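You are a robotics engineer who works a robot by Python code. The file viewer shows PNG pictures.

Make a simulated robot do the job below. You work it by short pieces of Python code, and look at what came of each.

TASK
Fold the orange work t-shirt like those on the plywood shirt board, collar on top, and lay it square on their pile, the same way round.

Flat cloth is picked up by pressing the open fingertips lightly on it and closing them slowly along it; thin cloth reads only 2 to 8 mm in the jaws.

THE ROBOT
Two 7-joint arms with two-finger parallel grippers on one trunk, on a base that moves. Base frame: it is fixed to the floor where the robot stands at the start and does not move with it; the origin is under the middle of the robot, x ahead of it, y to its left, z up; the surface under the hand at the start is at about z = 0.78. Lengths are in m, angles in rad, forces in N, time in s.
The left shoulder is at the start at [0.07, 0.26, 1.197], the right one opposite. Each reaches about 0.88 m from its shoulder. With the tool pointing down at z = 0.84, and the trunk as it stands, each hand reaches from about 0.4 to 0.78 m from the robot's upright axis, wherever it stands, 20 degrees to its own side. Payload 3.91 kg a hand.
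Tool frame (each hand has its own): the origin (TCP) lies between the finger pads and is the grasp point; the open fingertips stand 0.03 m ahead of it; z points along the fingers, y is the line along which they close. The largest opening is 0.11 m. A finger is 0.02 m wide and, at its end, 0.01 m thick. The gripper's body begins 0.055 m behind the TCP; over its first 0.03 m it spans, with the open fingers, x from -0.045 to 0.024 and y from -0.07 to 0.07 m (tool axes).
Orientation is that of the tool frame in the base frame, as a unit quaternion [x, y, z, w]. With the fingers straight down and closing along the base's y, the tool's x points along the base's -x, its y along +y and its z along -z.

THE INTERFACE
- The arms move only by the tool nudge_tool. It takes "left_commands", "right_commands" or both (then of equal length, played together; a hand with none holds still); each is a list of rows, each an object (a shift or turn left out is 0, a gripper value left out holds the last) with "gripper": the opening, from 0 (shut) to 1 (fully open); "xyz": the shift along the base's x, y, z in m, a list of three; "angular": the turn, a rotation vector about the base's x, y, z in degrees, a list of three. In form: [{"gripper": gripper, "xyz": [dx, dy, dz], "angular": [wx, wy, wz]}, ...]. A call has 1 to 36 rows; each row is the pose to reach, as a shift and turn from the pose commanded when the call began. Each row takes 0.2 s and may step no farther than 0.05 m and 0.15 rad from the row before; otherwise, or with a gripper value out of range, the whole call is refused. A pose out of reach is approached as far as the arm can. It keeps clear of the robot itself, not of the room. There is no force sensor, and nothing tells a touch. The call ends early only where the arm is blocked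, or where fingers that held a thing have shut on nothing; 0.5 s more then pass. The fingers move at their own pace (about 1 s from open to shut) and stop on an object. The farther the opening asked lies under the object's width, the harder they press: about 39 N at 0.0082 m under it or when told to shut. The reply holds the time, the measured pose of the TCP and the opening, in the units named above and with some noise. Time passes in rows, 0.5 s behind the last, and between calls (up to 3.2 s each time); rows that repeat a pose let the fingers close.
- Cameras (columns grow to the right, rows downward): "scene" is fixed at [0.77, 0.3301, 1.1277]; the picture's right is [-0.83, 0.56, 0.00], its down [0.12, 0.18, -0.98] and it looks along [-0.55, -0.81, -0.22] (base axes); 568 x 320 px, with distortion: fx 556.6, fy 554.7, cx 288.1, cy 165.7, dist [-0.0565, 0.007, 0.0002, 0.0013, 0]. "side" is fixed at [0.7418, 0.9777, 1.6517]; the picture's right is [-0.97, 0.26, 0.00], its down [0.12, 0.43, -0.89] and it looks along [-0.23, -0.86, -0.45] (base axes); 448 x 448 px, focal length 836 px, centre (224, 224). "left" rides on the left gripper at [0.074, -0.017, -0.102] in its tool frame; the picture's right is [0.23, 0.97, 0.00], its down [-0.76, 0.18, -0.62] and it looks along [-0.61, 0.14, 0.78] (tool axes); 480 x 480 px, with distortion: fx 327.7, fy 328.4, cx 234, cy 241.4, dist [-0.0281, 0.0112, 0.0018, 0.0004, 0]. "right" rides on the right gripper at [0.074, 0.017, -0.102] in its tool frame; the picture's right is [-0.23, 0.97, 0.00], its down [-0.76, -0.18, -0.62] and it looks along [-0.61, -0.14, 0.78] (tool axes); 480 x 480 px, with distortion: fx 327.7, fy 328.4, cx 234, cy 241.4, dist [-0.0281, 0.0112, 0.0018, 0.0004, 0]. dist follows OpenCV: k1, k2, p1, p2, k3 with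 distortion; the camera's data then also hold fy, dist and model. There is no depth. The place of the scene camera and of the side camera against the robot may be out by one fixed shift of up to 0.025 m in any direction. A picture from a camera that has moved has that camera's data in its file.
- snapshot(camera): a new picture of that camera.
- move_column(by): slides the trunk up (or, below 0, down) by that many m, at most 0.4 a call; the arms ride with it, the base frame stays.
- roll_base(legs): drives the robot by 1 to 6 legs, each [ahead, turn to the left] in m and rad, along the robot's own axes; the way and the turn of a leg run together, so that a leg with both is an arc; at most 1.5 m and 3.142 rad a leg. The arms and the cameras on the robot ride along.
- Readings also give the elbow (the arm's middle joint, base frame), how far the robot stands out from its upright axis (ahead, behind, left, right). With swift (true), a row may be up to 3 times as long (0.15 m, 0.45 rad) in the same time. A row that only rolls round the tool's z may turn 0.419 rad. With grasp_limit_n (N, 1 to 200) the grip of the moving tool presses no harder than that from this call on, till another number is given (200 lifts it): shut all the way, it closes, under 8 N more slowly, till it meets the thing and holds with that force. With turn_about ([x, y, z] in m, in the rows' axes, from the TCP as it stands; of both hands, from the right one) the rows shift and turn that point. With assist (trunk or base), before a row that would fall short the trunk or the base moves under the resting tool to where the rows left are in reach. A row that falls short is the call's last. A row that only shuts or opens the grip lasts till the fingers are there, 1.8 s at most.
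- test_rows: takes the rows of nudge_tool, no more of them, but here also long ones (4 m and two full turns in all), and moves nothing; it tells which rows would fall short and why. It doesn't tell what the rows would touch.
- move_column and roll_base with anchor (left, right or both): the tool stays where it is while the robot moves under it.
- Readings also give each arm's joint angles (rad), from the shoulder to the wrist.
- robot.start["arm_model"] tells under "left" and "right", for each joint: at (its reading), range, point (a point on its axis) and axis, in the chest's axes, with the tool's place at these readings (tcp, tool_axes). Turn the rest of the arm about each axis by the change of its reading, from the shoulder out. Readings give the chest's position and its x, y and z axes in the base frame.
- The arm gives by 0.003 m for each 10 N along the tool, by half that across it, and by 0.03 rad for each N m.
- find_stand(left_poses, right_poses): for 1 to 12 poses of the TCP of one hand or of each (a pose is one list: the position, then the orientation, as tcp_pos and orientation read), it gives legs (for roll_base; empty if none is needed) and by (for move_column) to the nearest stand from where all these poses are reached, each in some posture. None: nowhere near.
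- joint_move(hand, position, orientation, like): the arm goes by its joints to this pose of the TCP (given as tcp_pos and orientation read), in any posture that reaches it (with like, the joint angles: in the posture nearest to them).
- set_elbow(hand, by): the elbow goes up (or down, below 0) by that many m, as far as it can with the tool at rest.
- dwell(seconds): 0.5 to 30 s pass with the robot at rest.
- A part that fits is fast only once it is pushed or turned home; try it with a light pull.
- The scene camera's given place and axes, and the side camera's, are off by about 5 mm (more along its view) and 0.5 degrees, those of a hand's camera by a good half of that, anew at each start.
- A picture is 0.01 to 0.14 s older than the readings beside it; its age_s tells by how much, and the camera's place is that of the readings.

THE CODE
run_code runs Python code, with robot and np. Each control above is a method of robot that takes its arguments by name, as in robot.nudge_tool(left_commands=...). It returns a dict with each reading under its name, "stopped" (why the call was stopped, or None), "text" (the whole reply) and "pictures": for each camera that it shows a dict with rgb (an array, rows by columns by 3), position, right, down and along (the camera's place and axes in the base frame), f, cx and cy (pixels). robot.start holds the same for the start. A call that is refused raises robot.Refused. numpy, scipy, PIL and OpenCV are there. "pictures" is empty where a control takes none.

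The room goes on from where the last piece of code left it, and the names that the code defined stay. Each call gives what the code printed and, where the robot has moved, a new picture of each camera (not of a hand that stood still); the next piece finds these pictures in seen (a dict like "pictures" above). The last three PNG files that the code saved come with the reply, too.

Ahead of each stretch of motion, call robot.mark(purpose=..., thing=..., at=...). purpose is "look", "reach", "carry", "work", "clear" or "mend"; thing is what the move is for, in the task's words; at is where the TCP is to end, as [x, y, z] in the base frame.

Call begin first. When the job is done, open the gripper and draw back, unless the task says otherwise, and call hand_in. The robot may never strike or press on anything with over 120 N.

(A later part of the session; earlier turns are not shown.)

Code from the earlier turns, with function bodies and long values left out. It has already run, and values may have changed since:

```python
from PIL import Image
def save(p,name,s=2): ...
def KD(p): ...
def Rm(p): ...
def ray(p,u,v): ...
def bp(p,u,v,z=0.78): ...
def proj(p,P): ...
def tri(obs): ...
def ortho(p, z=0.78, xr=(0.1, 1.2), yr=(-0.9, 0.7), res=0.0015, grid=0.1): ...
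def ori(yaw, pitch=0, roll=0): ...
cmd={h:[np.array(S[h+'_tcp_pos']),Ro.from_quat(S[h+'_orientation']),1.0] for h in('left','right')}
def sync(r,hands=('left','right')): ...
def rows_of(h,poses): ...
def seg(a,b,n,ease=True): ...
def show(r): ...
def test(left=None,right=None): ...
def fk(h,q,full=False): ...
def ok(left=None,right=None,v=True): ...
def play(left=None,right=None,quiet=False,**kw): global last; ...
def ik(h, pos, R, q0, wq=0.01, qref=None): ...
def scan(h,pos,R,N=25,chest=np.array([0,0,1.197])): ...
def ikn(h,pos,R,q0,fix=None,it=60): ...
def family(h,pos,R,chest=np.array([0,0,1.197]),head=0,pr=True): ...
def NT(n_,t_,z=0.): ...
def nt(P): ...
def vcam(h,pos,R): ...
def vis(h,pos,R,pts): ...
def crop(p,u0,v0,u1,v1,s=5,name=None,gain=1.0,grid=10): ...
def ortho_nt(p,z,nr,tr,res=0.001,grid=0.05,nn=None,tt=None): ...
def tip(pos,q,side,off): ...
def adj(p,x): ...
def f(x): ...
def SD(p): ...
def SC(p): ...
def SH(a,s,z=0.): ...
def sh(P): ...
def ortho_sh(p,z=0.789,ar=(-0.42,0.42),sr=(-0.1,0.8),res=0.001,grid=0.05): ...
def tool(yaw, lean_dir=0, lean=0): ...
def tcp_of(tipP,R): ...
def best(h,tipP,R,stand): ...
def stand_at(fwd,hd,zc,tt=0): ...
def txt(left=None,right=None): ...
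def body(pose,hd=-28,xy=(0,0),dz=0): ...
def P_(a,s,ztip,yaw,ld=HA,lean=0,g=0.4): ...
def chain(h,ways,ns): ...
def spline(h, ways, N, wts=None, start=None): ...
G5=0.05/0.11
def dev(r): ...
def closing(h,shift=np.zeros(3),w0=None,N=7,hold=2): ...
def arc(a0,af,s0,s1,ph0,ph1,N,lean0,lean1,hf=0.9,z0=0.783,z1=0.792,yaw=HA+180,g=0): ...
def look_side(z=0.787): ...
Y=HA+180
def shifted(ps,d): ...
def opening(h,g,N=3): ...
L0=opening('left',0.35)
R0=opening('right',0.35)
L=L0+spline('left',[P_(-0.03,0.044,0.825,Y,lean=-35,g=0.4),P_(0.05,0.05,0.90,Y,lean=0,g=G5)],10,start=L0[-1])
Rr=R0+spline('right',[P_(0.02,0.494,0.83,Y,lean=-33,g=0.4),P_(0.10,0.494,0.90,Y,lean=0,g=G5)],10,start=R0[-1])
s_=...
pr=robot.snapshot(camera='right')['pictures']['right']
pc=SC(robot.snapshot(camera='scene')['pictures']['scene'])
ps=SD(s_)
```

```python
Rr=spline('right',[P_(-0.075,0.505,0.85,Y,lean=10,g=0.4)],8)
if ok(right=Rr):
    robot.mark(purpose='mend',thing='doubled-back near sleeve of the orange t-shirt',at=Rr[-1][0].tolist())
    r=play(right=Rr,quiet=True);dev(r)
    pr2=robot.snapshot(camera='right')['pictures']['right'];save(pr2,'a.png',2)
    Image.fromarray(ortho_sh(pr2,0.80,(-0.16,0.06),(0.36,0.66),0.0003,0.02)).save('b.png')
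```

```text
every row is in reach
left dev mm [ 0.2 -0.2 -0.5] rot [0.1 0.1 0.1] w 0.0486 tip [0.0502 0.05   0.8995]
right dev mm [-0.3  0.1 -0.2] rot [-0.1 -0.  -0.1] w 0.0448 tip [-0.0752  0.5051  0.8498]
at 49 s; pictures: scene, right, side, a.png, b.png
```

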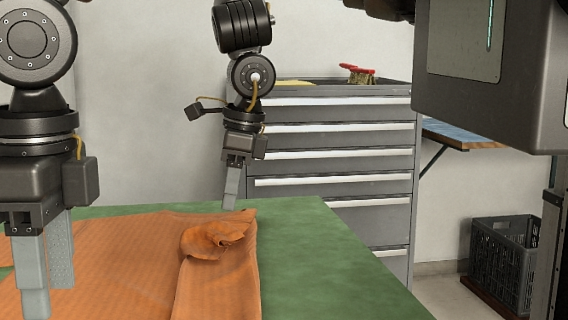

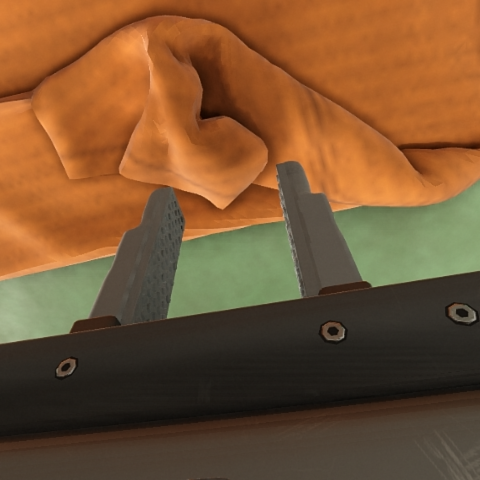

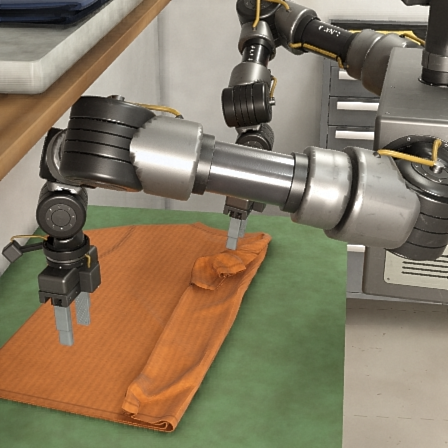

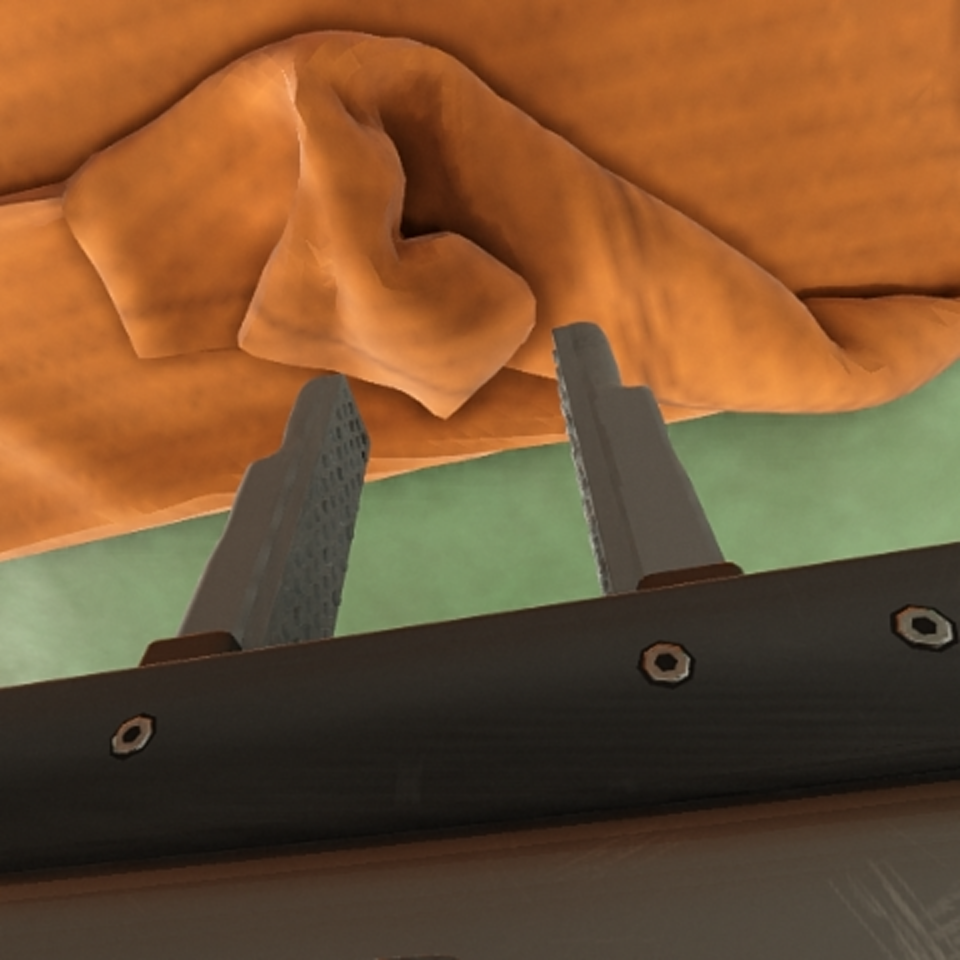

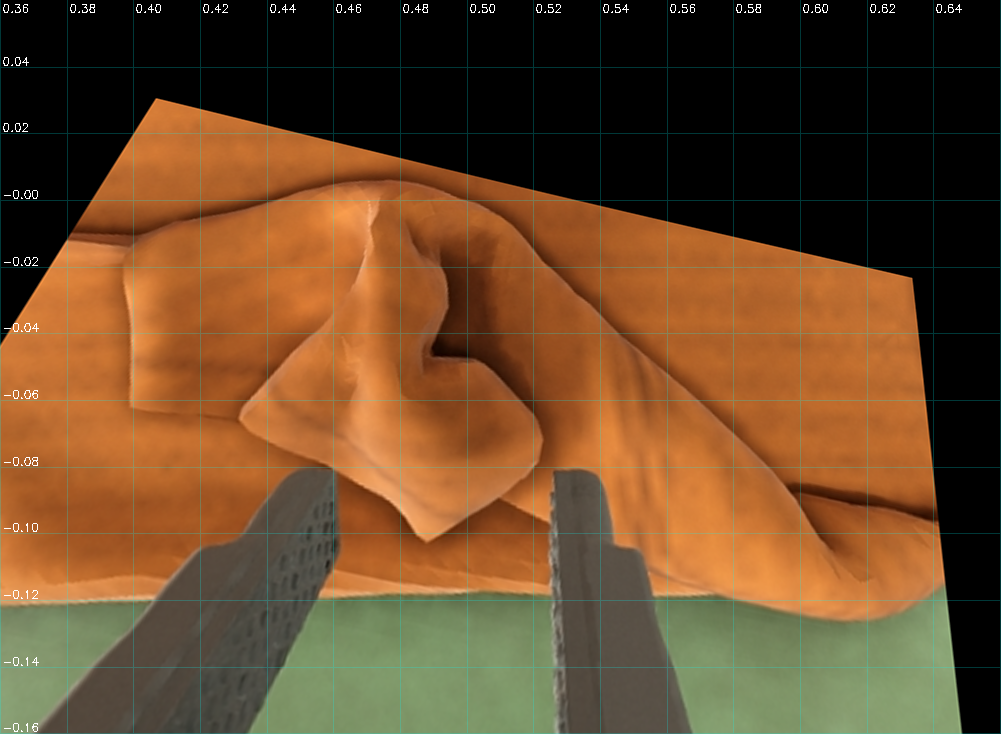

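```python
for nm,o in dict(inner=[(pr,180.5,293),(pr2,69,178.5),(pc,218,259.5),(ps,213,289)],pleat=[(pr,216,296),(pr2,119.5,171),(pc,219,243),(ps,220,274)],outer=[(pr2,222.5,209),(pc,244,235.5),(ps,245.3,268)],leaf=[(pr,300,286),(pr2,267.5,153)],notch=[(pr,268,269),(pr2,201,119)],sh_edge=[(pr,297,295),(pr2,250,184)],shoulder=[(pr2,420,206),(pc,250,223),(ps,258,254)]).items():
    X,e=tri(o);print(nm,np.round(sh(X),3),e)
```

```text
inner [-0.062  0.398  0.799] [array([0.5, 0.5]), array([-0.6, -0.1]), array([-1.2, -0.5]), array([0.6, 0.7])]
pleat [-0.062  0.437  0.81 ] [array([0.8, 0.4]), array([-0.5, -0.2]), array([-0. , -0.7]), array([-0.2,  0.7])]
outer [-0.1    0.488  0.803] [array([-0.7, -1.8]), array([ 0.6, -0.4]), array([0.1, 0.1])]
leaf [-0.072  0.521  0.805] [array([ 1.4, -0.3]), array([-2.3,  0.6])]
notch [-0.046  0.491  0.801] [array([-1.2,  0.5]), array([ 2.2, -0.8])]
sh_edge [-0.089  0.512  0.802] [array([-3.1,  1. ]), array([ 5.3, -1.9])]
shoulder [-0.109  0.599  0.79 ] [array([-23.6, -26.7]), array([ 2.3, -1.9]), array([ 6.1, -4.8])]
at 49 s; pictures: none, as the robot has not moved
```

```python
Rr=spline('right',[P_(-0.088,0.489,0.815,Y,lean=18,g=0.48),P_(-0.088,0.489,0.7985,Y,lean=20,g=0.48)],6)
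if ok(right=Rr):
    r=play(right=Rr,quiet=True);dev(r)
    save(robot.snapshot(camera='right')['pictures']['right'],'a.png',2)
    r=play(right=closing('right',N=5),quiet=True);dev(r)
    save(robot.snapshot(camera='right')['pictures']['right'],'b.png',2)
```

```text
every row is in reach
left dev mm [ 0.2 -0.4 -0.2] rot [0.1 0.1 0.1] w 0.0486 tip [0.0503 0.0502 0.8998]
right dev mm [ 0.3  0.1 -0.1] rot [0.3 0.2 0.2] w 0.0524 tip [-0.0879  0.4886  0.7984]
left dev mm [ 0.2 -0.3 -0.3] rot [0.1 0.1 0.1] w 0.0486 tip [0.0503 0.0501 0.8997]
right dev mm [ 0.3 -0.2 -0.3] rot [ 0.1 -0.1  0. ] w 0.0043 tip [-0.0876  0.4889  0.7982]
at 58 s; pictures: scene, right, side, a.png, b.png
```

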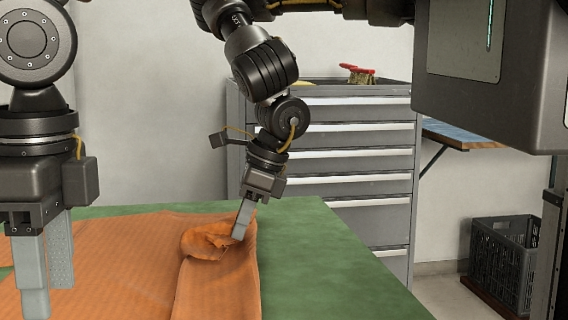

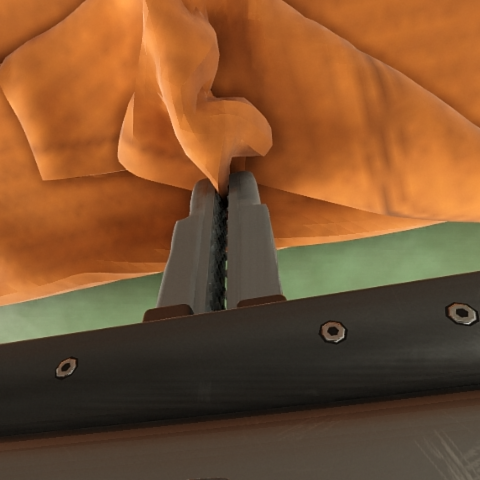

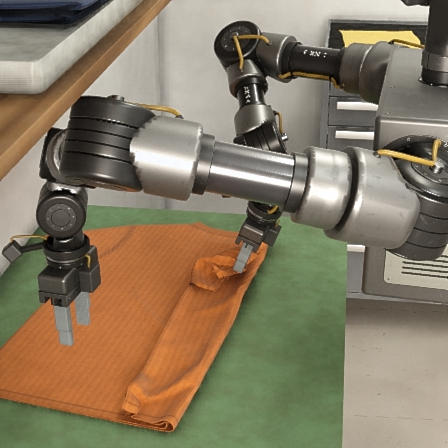

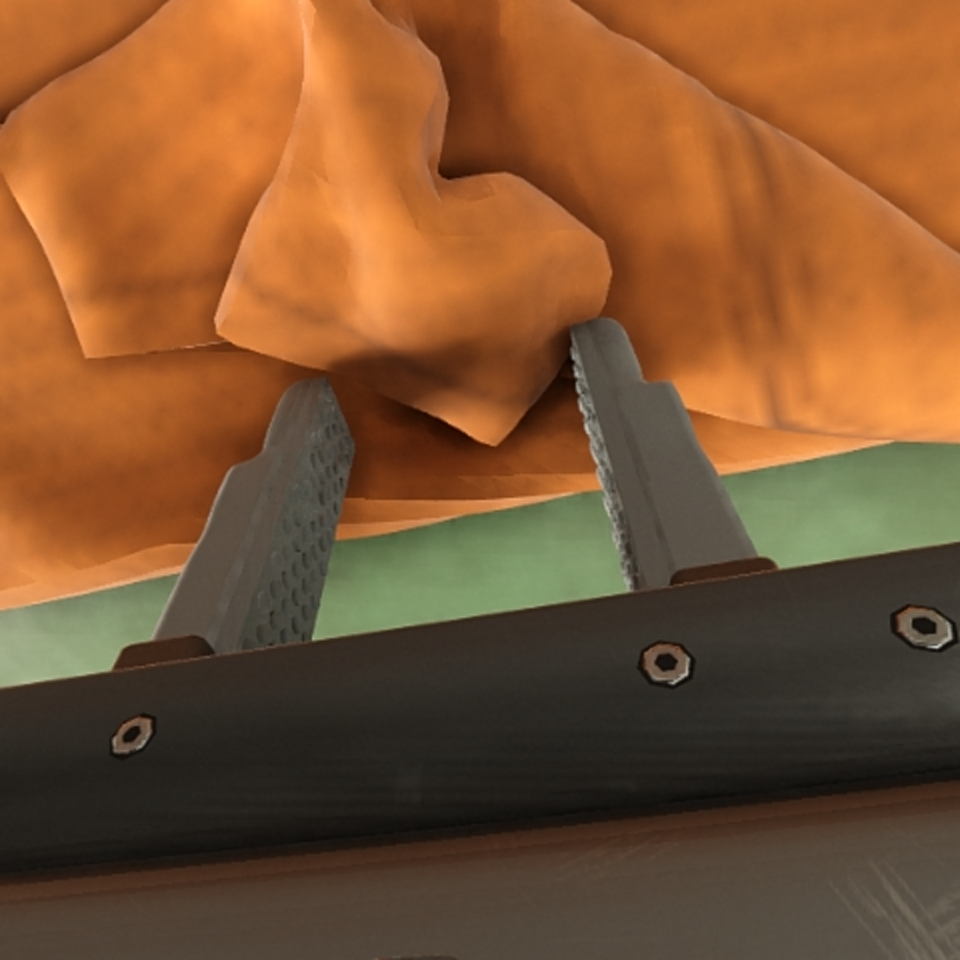

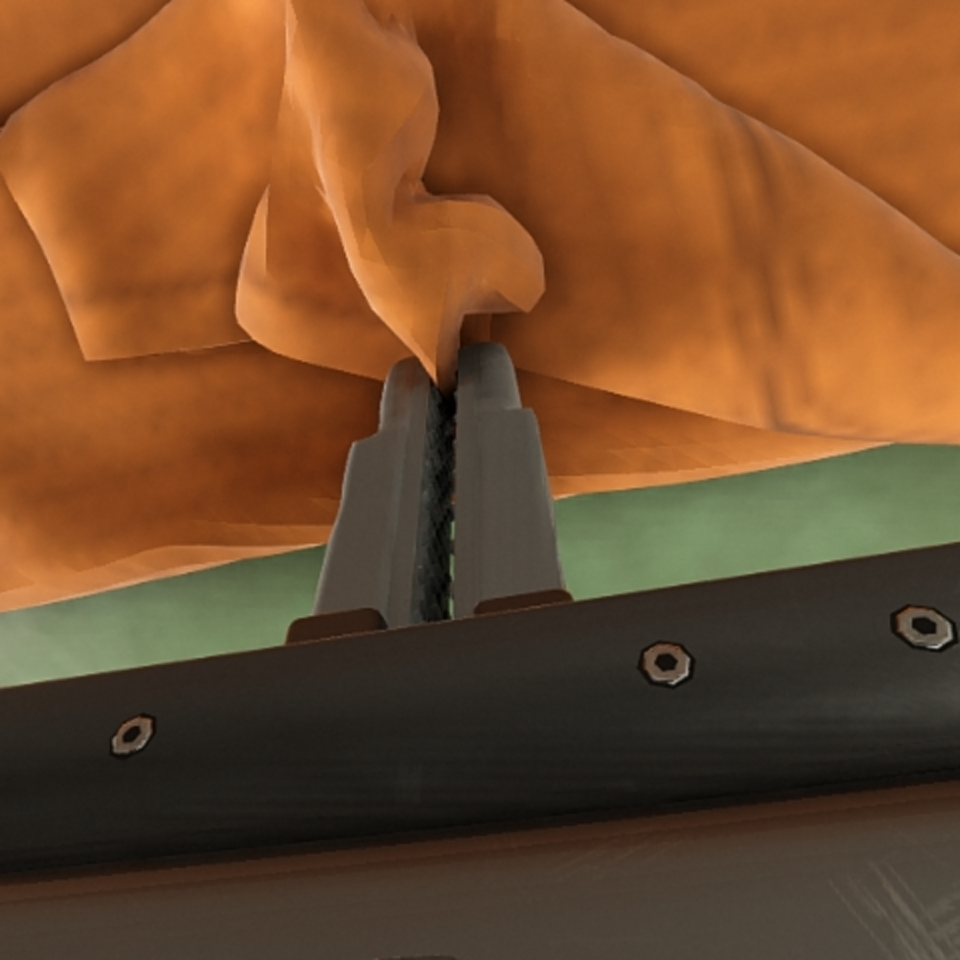

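```python
def sleeve_path(ao,zo,ln):
    return [P_(-0.11,0.51,0.90,Y,lean=0,g=0),P_(ao,0.53,zo,Y,lean=ln,g=0),P_(ao+0.02,0.53,zo-0.03,Y,lean=ln,g=0),P_(-0.12,0.535,0.975,Y,lean=-20,g=0),P_(-0.015,0.54,0.925,Y,lean=-25,g=0),P_(0.045,0.54,0.83,Y,lean=-32,g=0)]
for ao,zo,ln in[(-0.23,1.0,-20),(-0.22,1.005,-20),(-0.21,1.01,-20),(-0.20,1.012,-15),(-0.20,1.012,-25),(-0.18,1.018,-15)]:
    Rr=spline('right',sleeve_path(ao,zo,ln),30);print(ao,zo,ln,txt(right=Rr)[:200])
```

```text
-0.23 1.0 -20 right hand would fall short: row 10, 11, 12, 13, 14 (row 10: joint 4 at its end (1 is at the shoulder); short by 0.005 m and 0.017 rad; another posture of the arm reaches the last pose; with assist th
-0.22 1.005 -20 right hand would fall short: row 11, 12, 13, 14 (row 11: joint 3, 4 at its end (1 is at the shoulder); short by 0.015 m and 0.017 rad; another posture of the arm reaches the last pose; with assist the
-0.21 1.01 -20 right hand would fall short: row 12, 13 (row 12: joint 3, 4 at its end (1 is at the shoulder); short by 0.01 m and 0.017 rad; another posture of the arm reaches the last pose; with assist the robot lo
-0.2 1.012 -15 right hand would fall short: row 11, 12, 13, 14 (row 11: joint 3, 4 at its end (1 is at the shoulder); short by 0.006 m and 0.0 rad; another posture of the arm reaches the last pose; with assist the r
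-0.2 1.012 -25 every row is in reach
-0.18 1.018 -15 every row is in reach
at 58 s; pictures: scene, side
```

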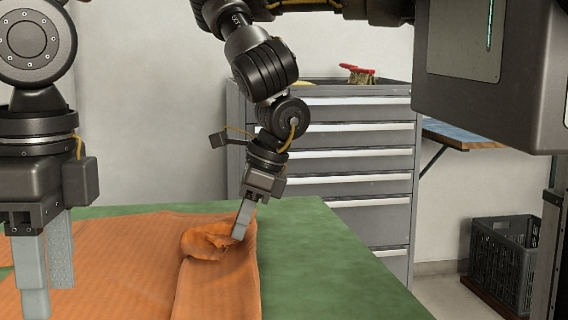

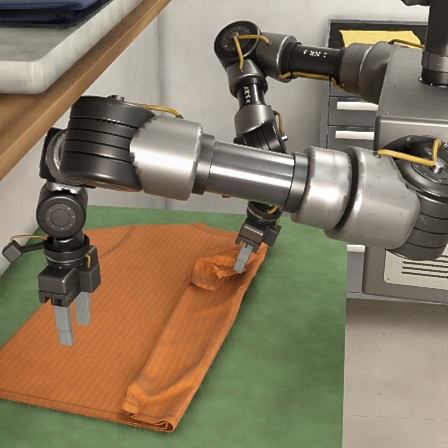

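```python
Rr=spline('right',[P_(-0.11,0.51,0.90,Y,lean=0,g=0),P_(-0.20,0.53,1.005,Y,lean=-25,g=0)],13)
if ok(right=Rr):
    robot.mark(purpose='mend',thing='lay the near sleeve of the orange t-shirt flat',at=P_(0.045,0.54,0.83,Y,lean=-32)[0].tolist())
    r=play(right=Rr,quiet=True);dev(r);print(r['right_joint angles'],r['right_elbow'])
    s_=look_side()
```

```text
every row is in reach
left dev mm [ 0.4 -0.4 -0.5] rot [0.1 0.1 0.1] w 0.0486 tip [0.0505 0.0501 0.8995]
right dev mm [ 0.1 -0.3 -0.1] rot [ 0.1 -0.2 -0. ] w 0.0027 tip [-0.1997  0.5301  1.0049]
[2.189, 0.733, -2.086, 2.436, -1.112, 0.663, 0.157] [0.155, -0.644, 1.358]
at 61 s; pictures: scene, right, side, a.png, b.png
```

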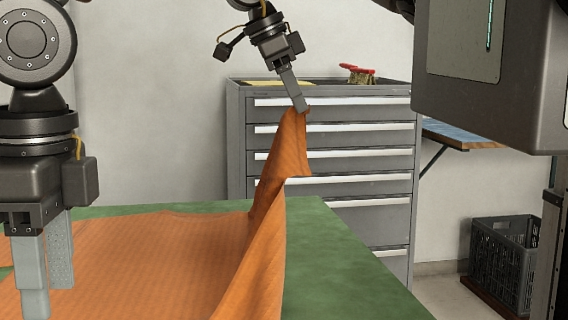

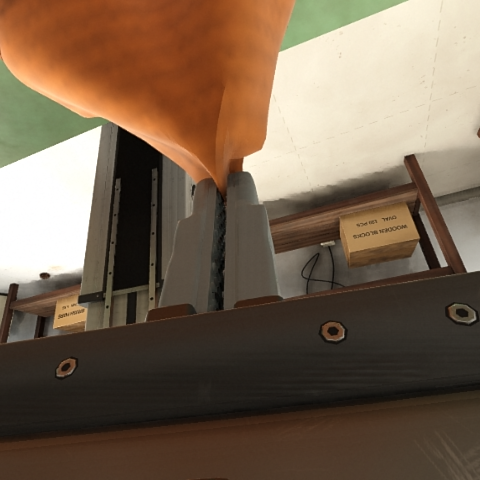

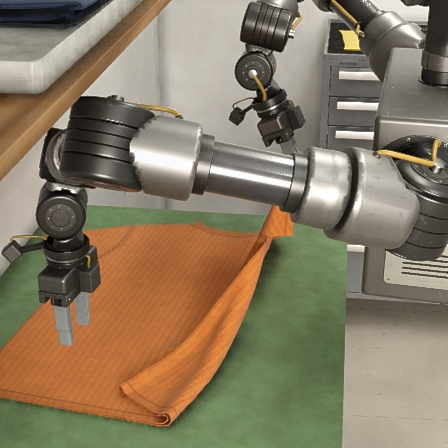

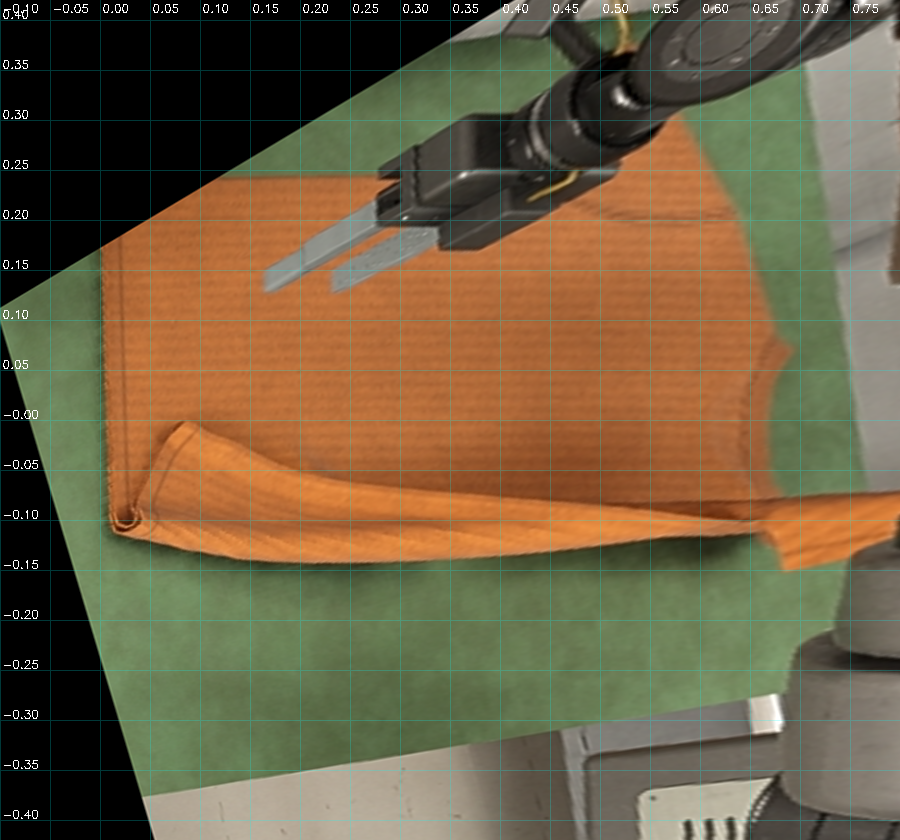

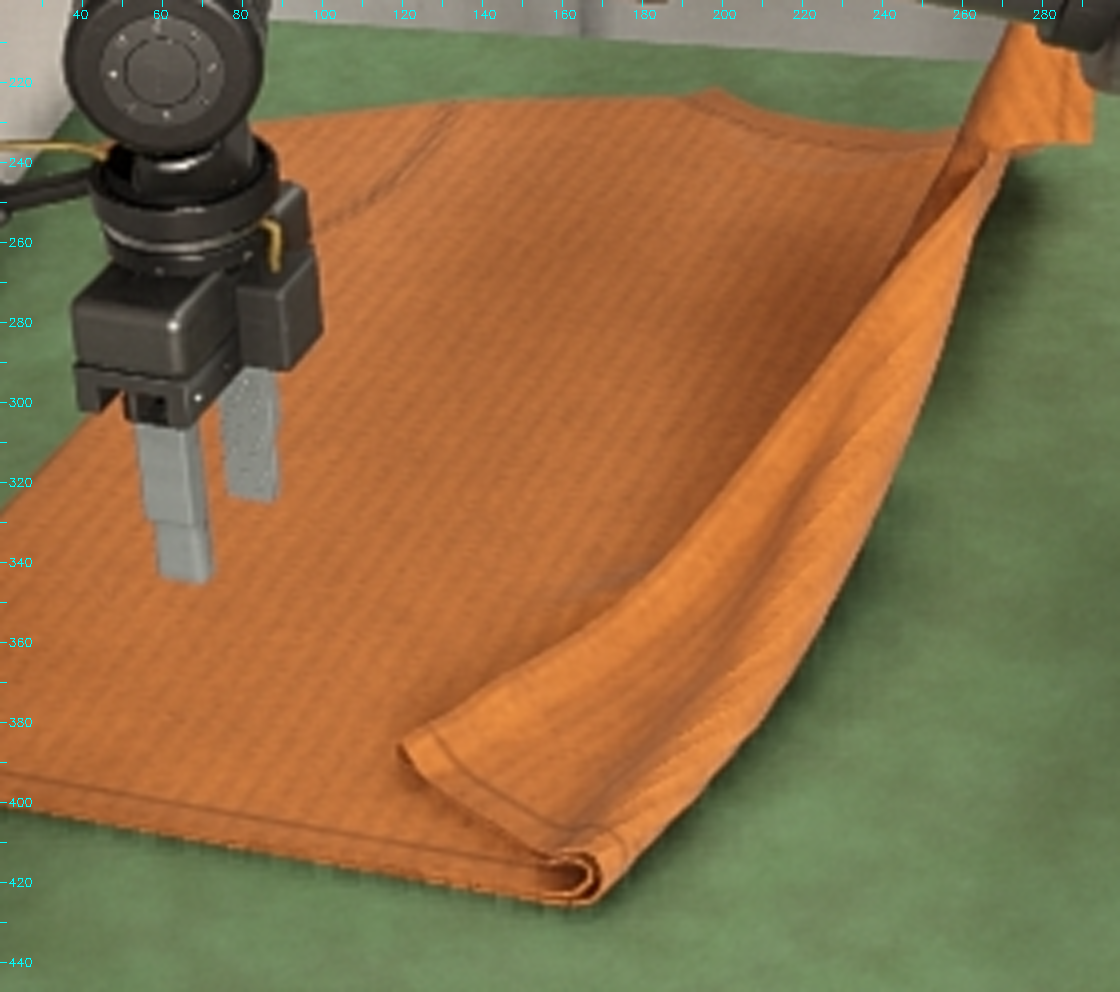

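```python
Rr=spline('right',[P_(-0.185,0.53,0.972,Y,lean=-24,g=0),P_(-0.115,0.53,0.968,Y,lean=-22,g=0),P_(-0.02,0.535,0.915,Y,lean=-27,g=0),P_(0.04,0.535,0.828,Y,lean=-34,g=0)],17,wts=[1,1.4,2.2,2.4])
if ok(right=Rr):
    r=play(right=Rr,quiet=True);dev(r);print(r['right_joint angles'],r['right_elbow'])
    s_=look_side()
```

```text
every row is in reach
left dev mm [ 0.6 -0.4 -0.5] rot [0.1 0.1 0.1] w 0.0486 tip [0.0507 0.05   0.8995]
right dev mm [0.3 0.3 0.3] rot [-0.2 -0.2  0.3] w 0.0027 tip [0.0403 0.5347 0.8282]
[1.571, 0.106, -2.557, 0.745, -1.457, 1.066, -1.122] [0.365, -0.518, 1.171]
at 66 s; pictures: scene, right, side, a.png, b.png
```

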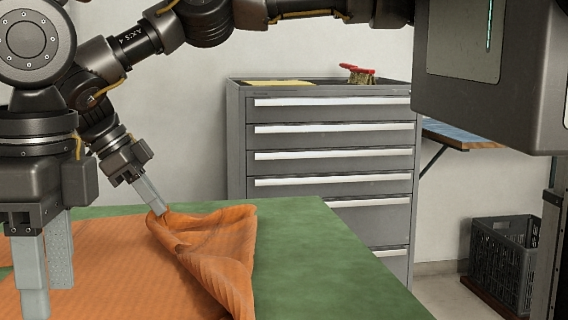

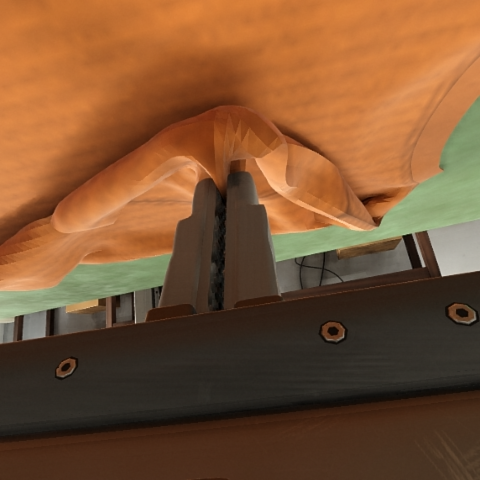

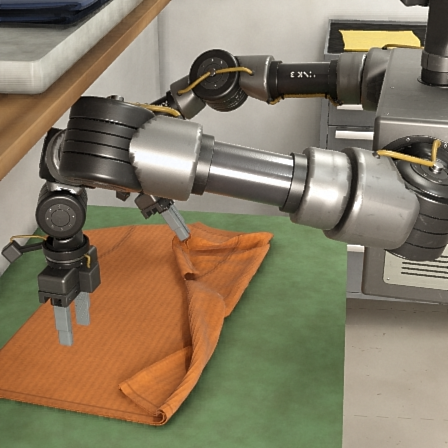

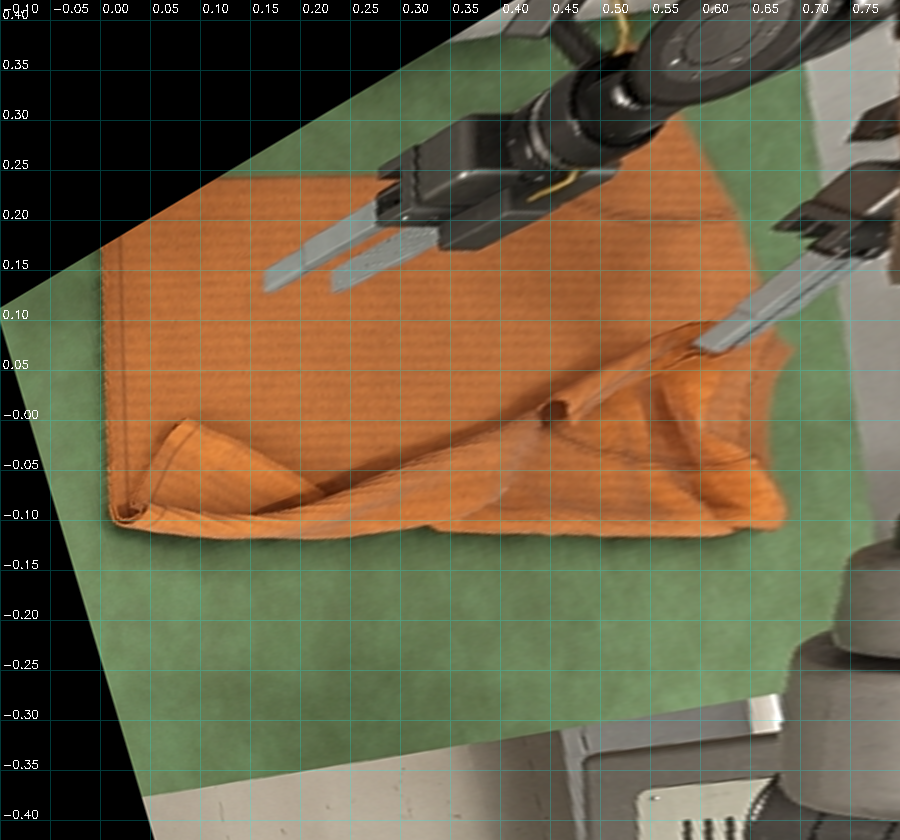

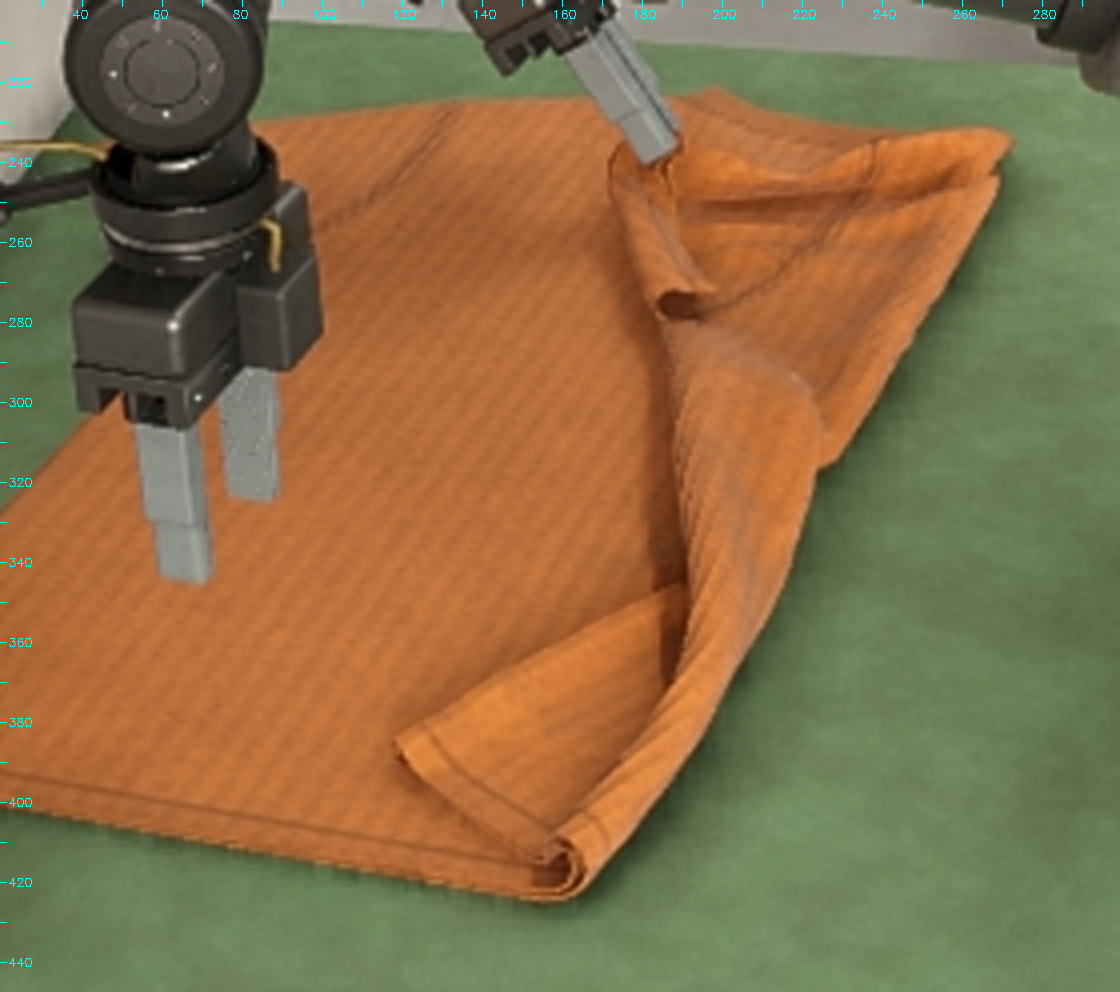

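```python
L=spline('left',[P_(-0.02,0.09,0.835,Y,lean=0,g=0.4)],6)
if ok(left=L):
    robot.mark(purpose='mend',thing='hem corner of the near flap of the orange t-shirt',at=L[-1][0].tolist())
    r=play(left=L,quiet=True);dev(r)
    pl2=robot.snapshot(camera='left')['pictures']['left'];save(pl2,'a.png',2)
    Image.fromarray(ortho_sh(pl2,0.788,(-0.16,0.08),(-0.04,0.28),0.0003,0.02)).save('b.png')
```

```text
every row is in reach
left dev mm [ 0.1 -0.6  0.1] rot [ 0.2 -0.1  0.1] w 0.0456 tip [-0.0196  0.0903  0.8351]
right dev mm [-0.5  0.4  0.4] rot [-0.2 -0.2  0.4] w 0.0027 tip [0.0395 0.5351 0.8283]
at 68 s; pictures: scene, left, side, a.png, b.png
```

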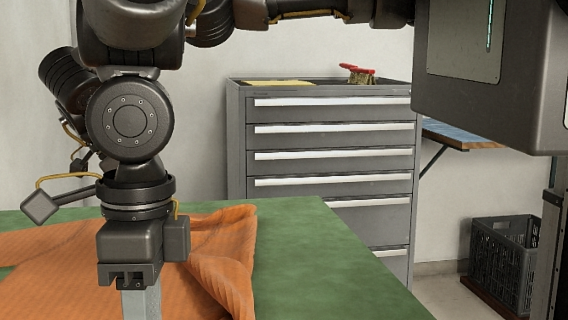

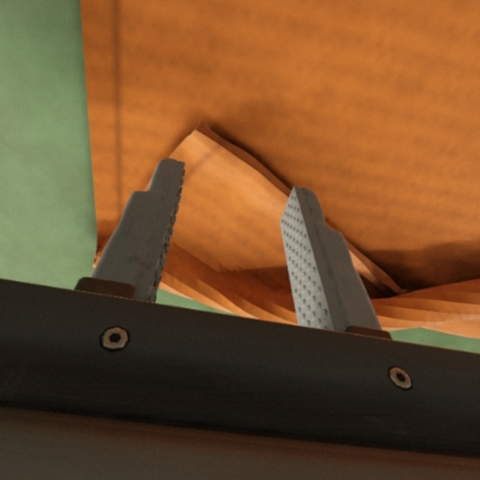

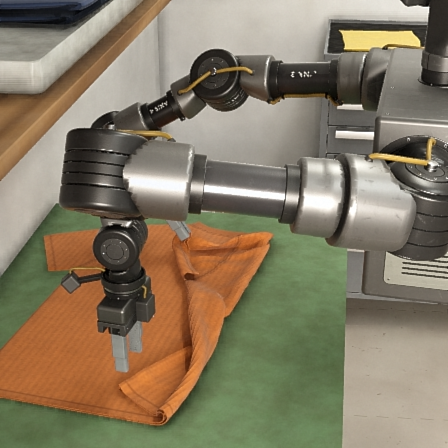

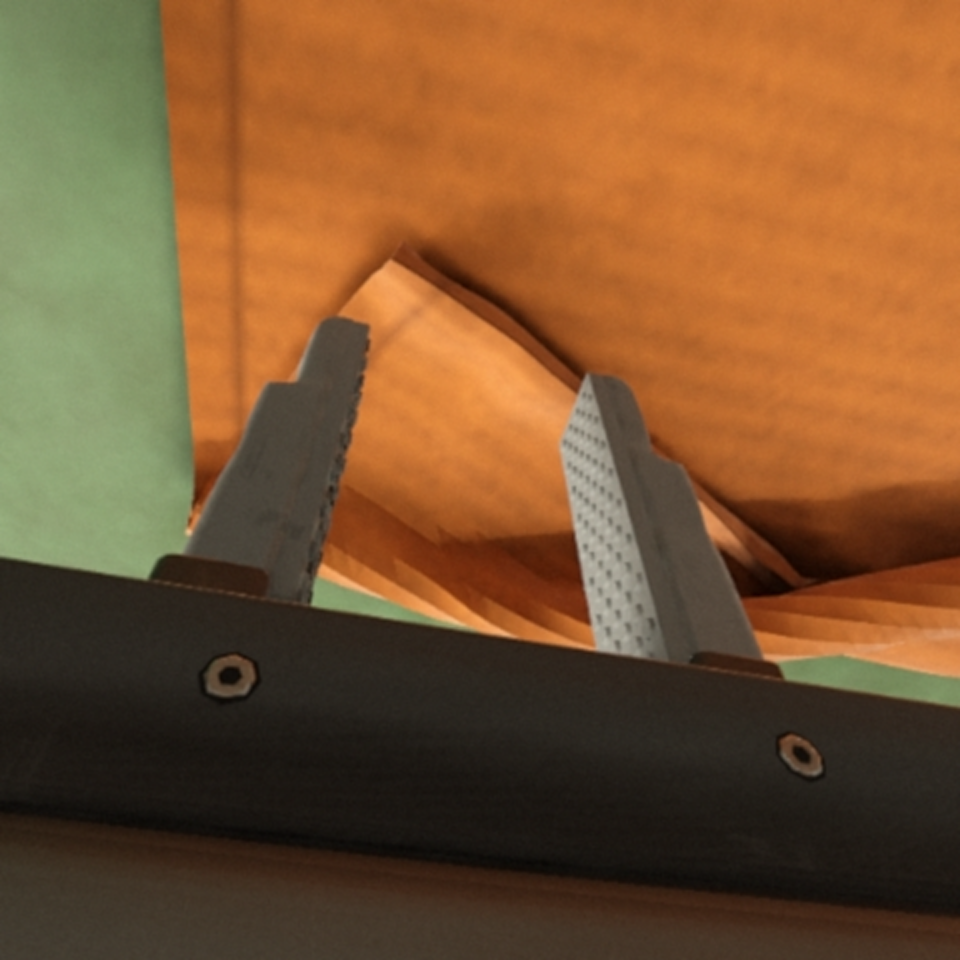

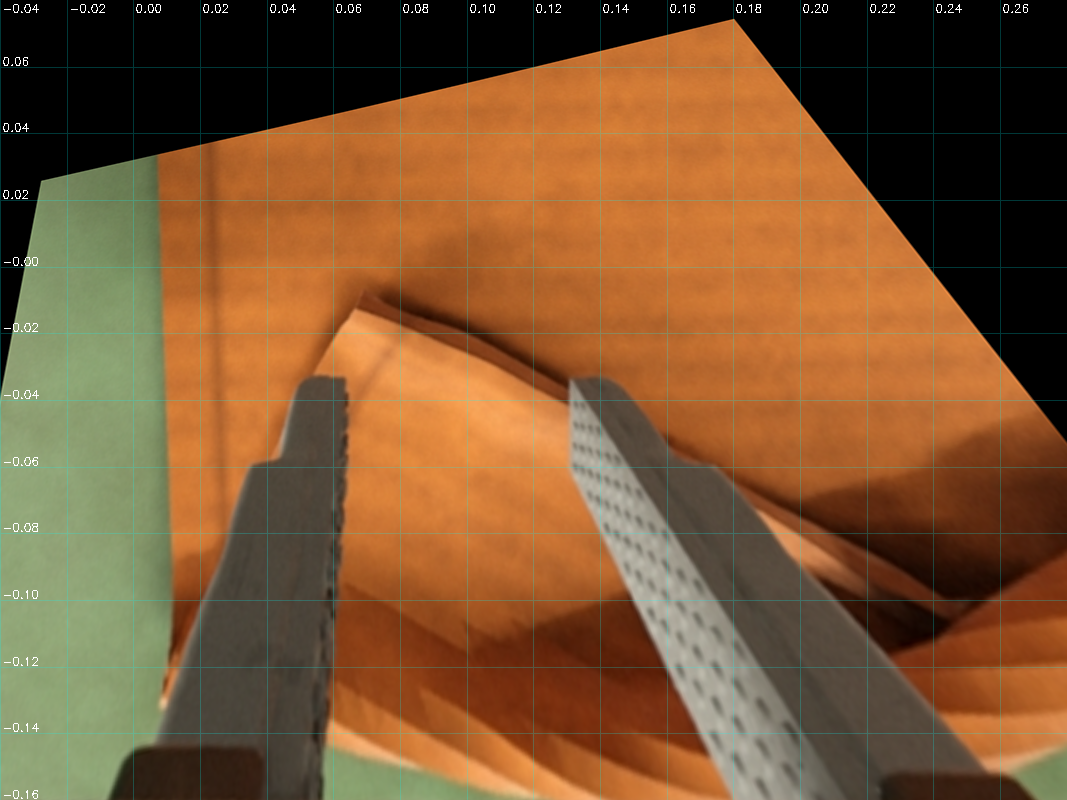

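```python
L=spline('left',[P_(-0.029,0.076,0.80,Y-14,lean=0,g=0.46),P_(-0.029,0.076,0.7852,Y-14,lean=0,g=0.46)],6)
L=L+[(L[-1][0],L[-1][1],w/0.11) for w in(0.05,0.042,0.033,0.024,0.015,0,0,0)]
if ok(left=L):
    r=play(left=L,quiet=True);dev(r)
    save(robot.snapshot(camera='left')['pictures']['left'],'a.png',2)
```

```text
every row is in reach
left dev mm [ 0.3 -0.4  0.3] rot [ 0.2 -0.2  0. ] w 0.0049 tip [-0.0285  0.0761  0.7855]
right dev mm [-0.6  0.4  0.5] rot [-0.2 -0.2  0.4] w 0.0027 tip [0.0395 0.5351 0.8284]
at 78 s; pictures: scene, left, side, a.png
```

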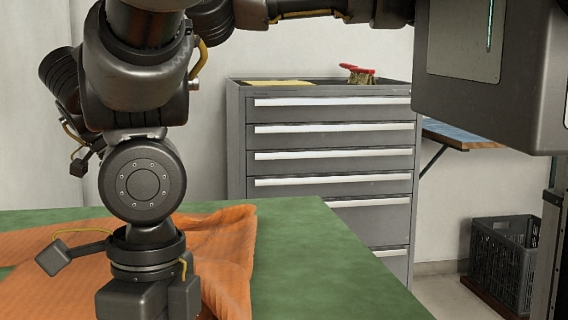

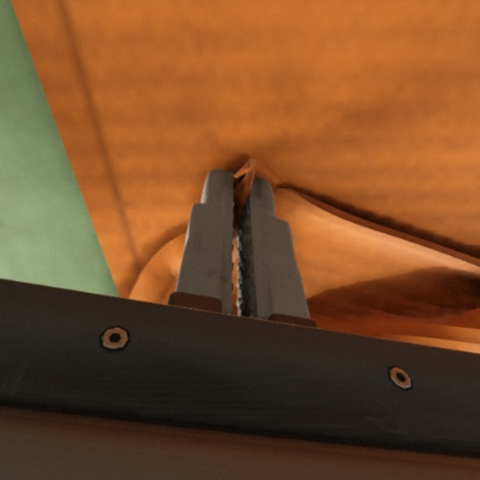

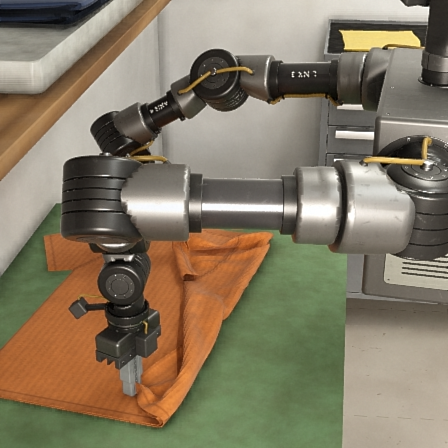

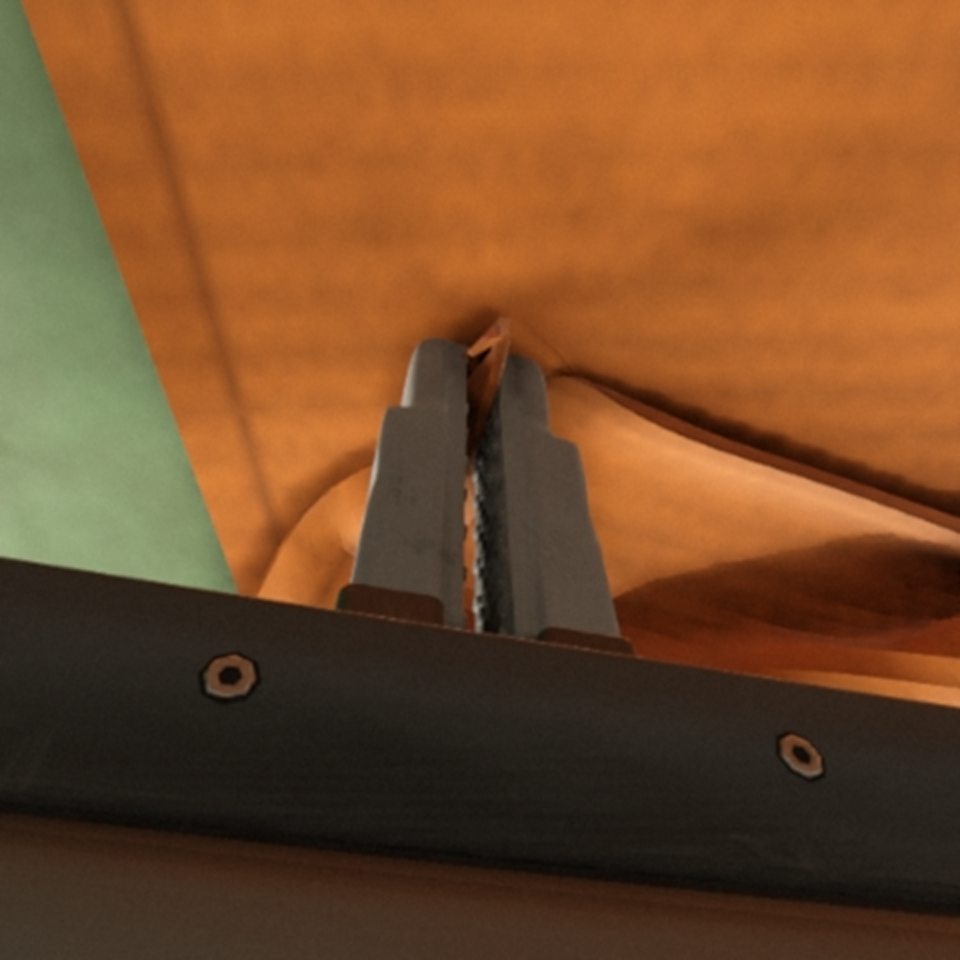

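```python
W=[2,2,2,0.9]
L=spline('left',[P_(-0.055,0.038,0.84,Y+5,lean=5,g=0),P_(-0.125,0.028,0.885,Y+10,lean=5,g=0),P_(-0.195,0.028,0.865,Y+10,lean=-3,g=0),P_(-0.185,0.028,0.850,Y+10,lean=-3,g=0)],19,wts=W)
Rr=spline('right',[P_(-0.02,0.535,0.925,Y,lean=-27,g=0),P_(-0.11,0.535,0.998,Y,lean=-23,g=0),P_(-0.203,0.535,1.0,Y,lean=-25,g=0),P_(-0.20,0.535,0.96,Y,lean=-25,g=0)],19,wts=W)
if ok(left=L,right=Rr):
    robot.mark(purpose='mend',thing='stretch the near flap of the orange t-shirt',at=L[-1][0].tolist())
    r=play(left=L,right=Rr,quiet=True);dev(r)
    s_=look_side()
```

```text
every row is in reach
left dev mm [ 0.4  0.3 -0.3] rot [ 0.2  0.  -0.2] w 0.0032 tip [-0.1849  0.0274  0.8497]
right dev mm [-0.2  0.2 -0.3] rot [-0.  -0.1 -0.1] w 0.0027 tip [-0.2002  0.5349  0.9597]
at 82 s; pictures: scene, right, left, side, a.png, b.png
```

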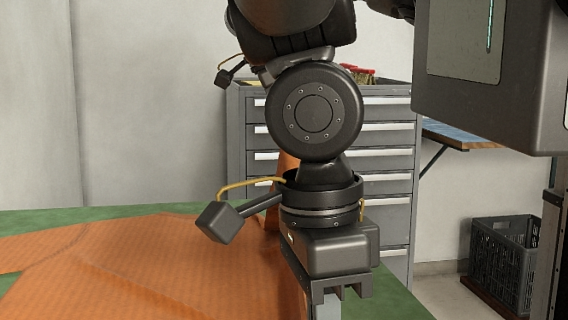

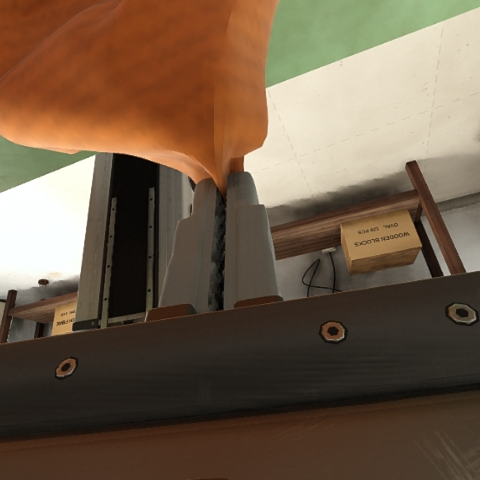

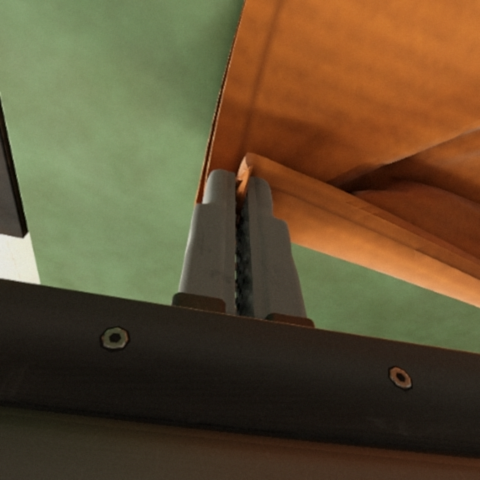

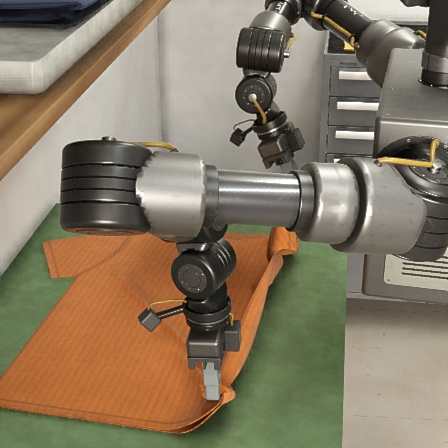

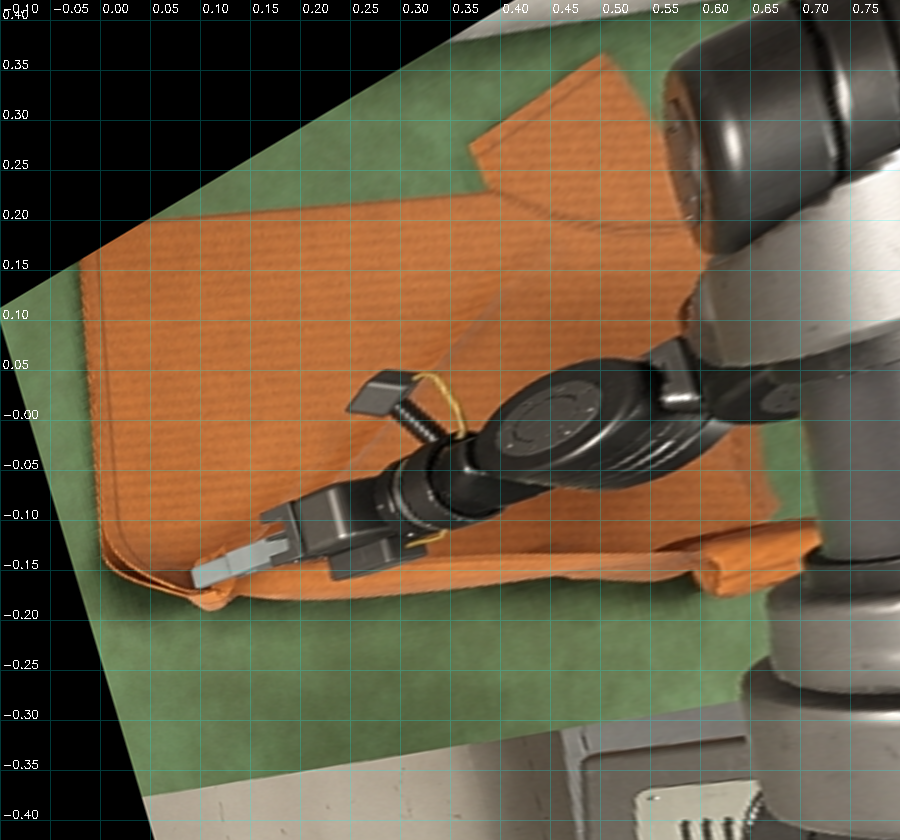

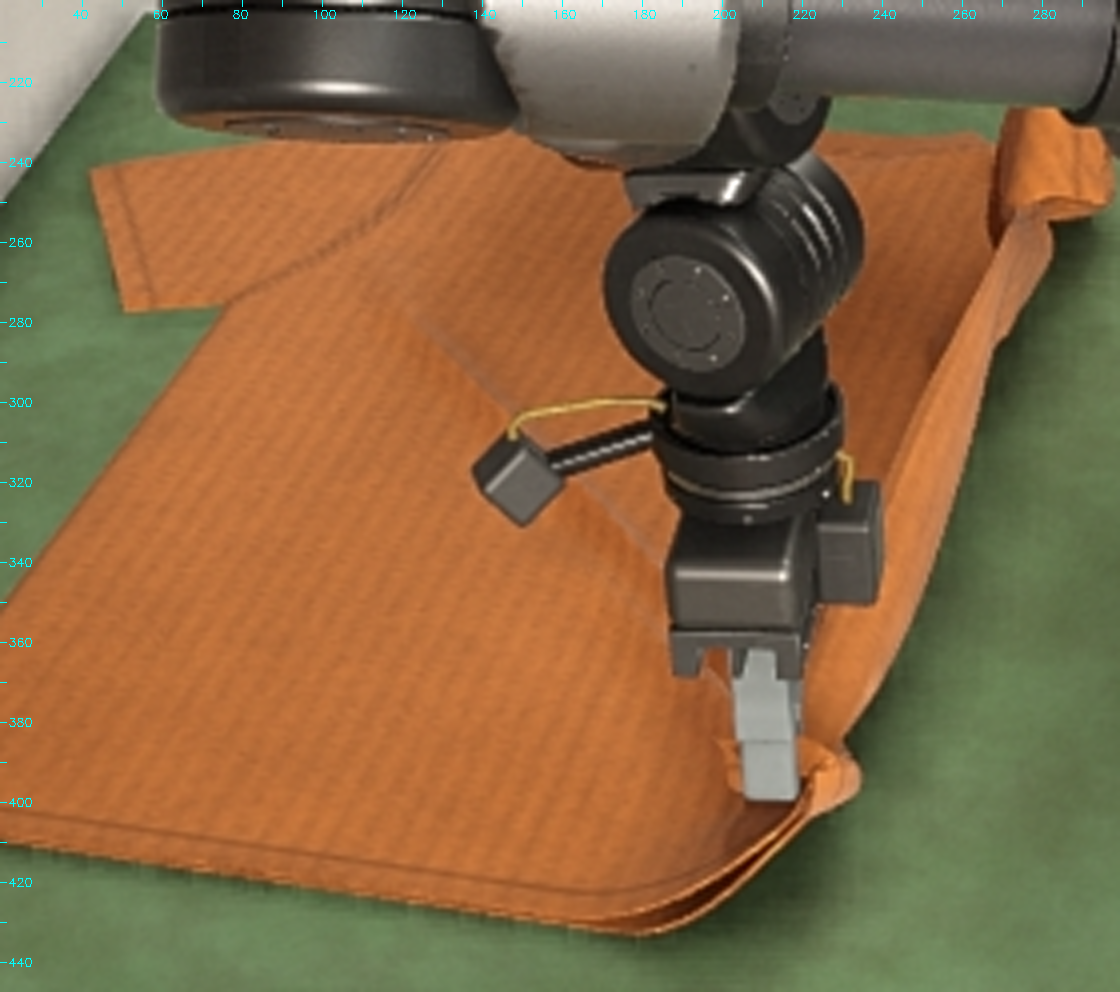

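```python
W=[1,1.4,1.4]
L=spline('left',[P_(-0.165,0.026,0.848,Y+10,lean=0,g=0),P_(-0.125,0.024,0.83,Y+10,lean=0,g=0),P_(-0.098,0.024,0.797,Y+10,lean=0,g=0)],14,wts=W)
Rr=spline('right',[P_(-0.14,0.53,0.955,Y,lean=-25,g=0),P_(-0.062,0.53,0.905,Y,lean=-32,g=0),P_(-0.018,0.53,0.83,Y,lean=-42,g=0)],14,wts=W)
if ok(left=L,right=Rr):
    robot.mark(purpose='work',thing='fold the near side of the orange t-shirt over',at=L[-1][0].tolist())
    r=play(left=L,right=Rr,quiet=True);dev(r)
    s_=look_side()
```

```text
every row is in reach
left dev mm [-0.  -0.4 -0. ] rot [-0.  -0.2 -0.2] w 0.0032 tip [-0.0977  0.0243  0.797 ]
right dev mm [ 0.6 -0.2 -0.6] rot [-0.1  0.1  0.1] w 0.0027 tip [-0.0174  0.53    0.8294]
at 86 s; pictures: scene, right, left, side, a.png, b.png
```

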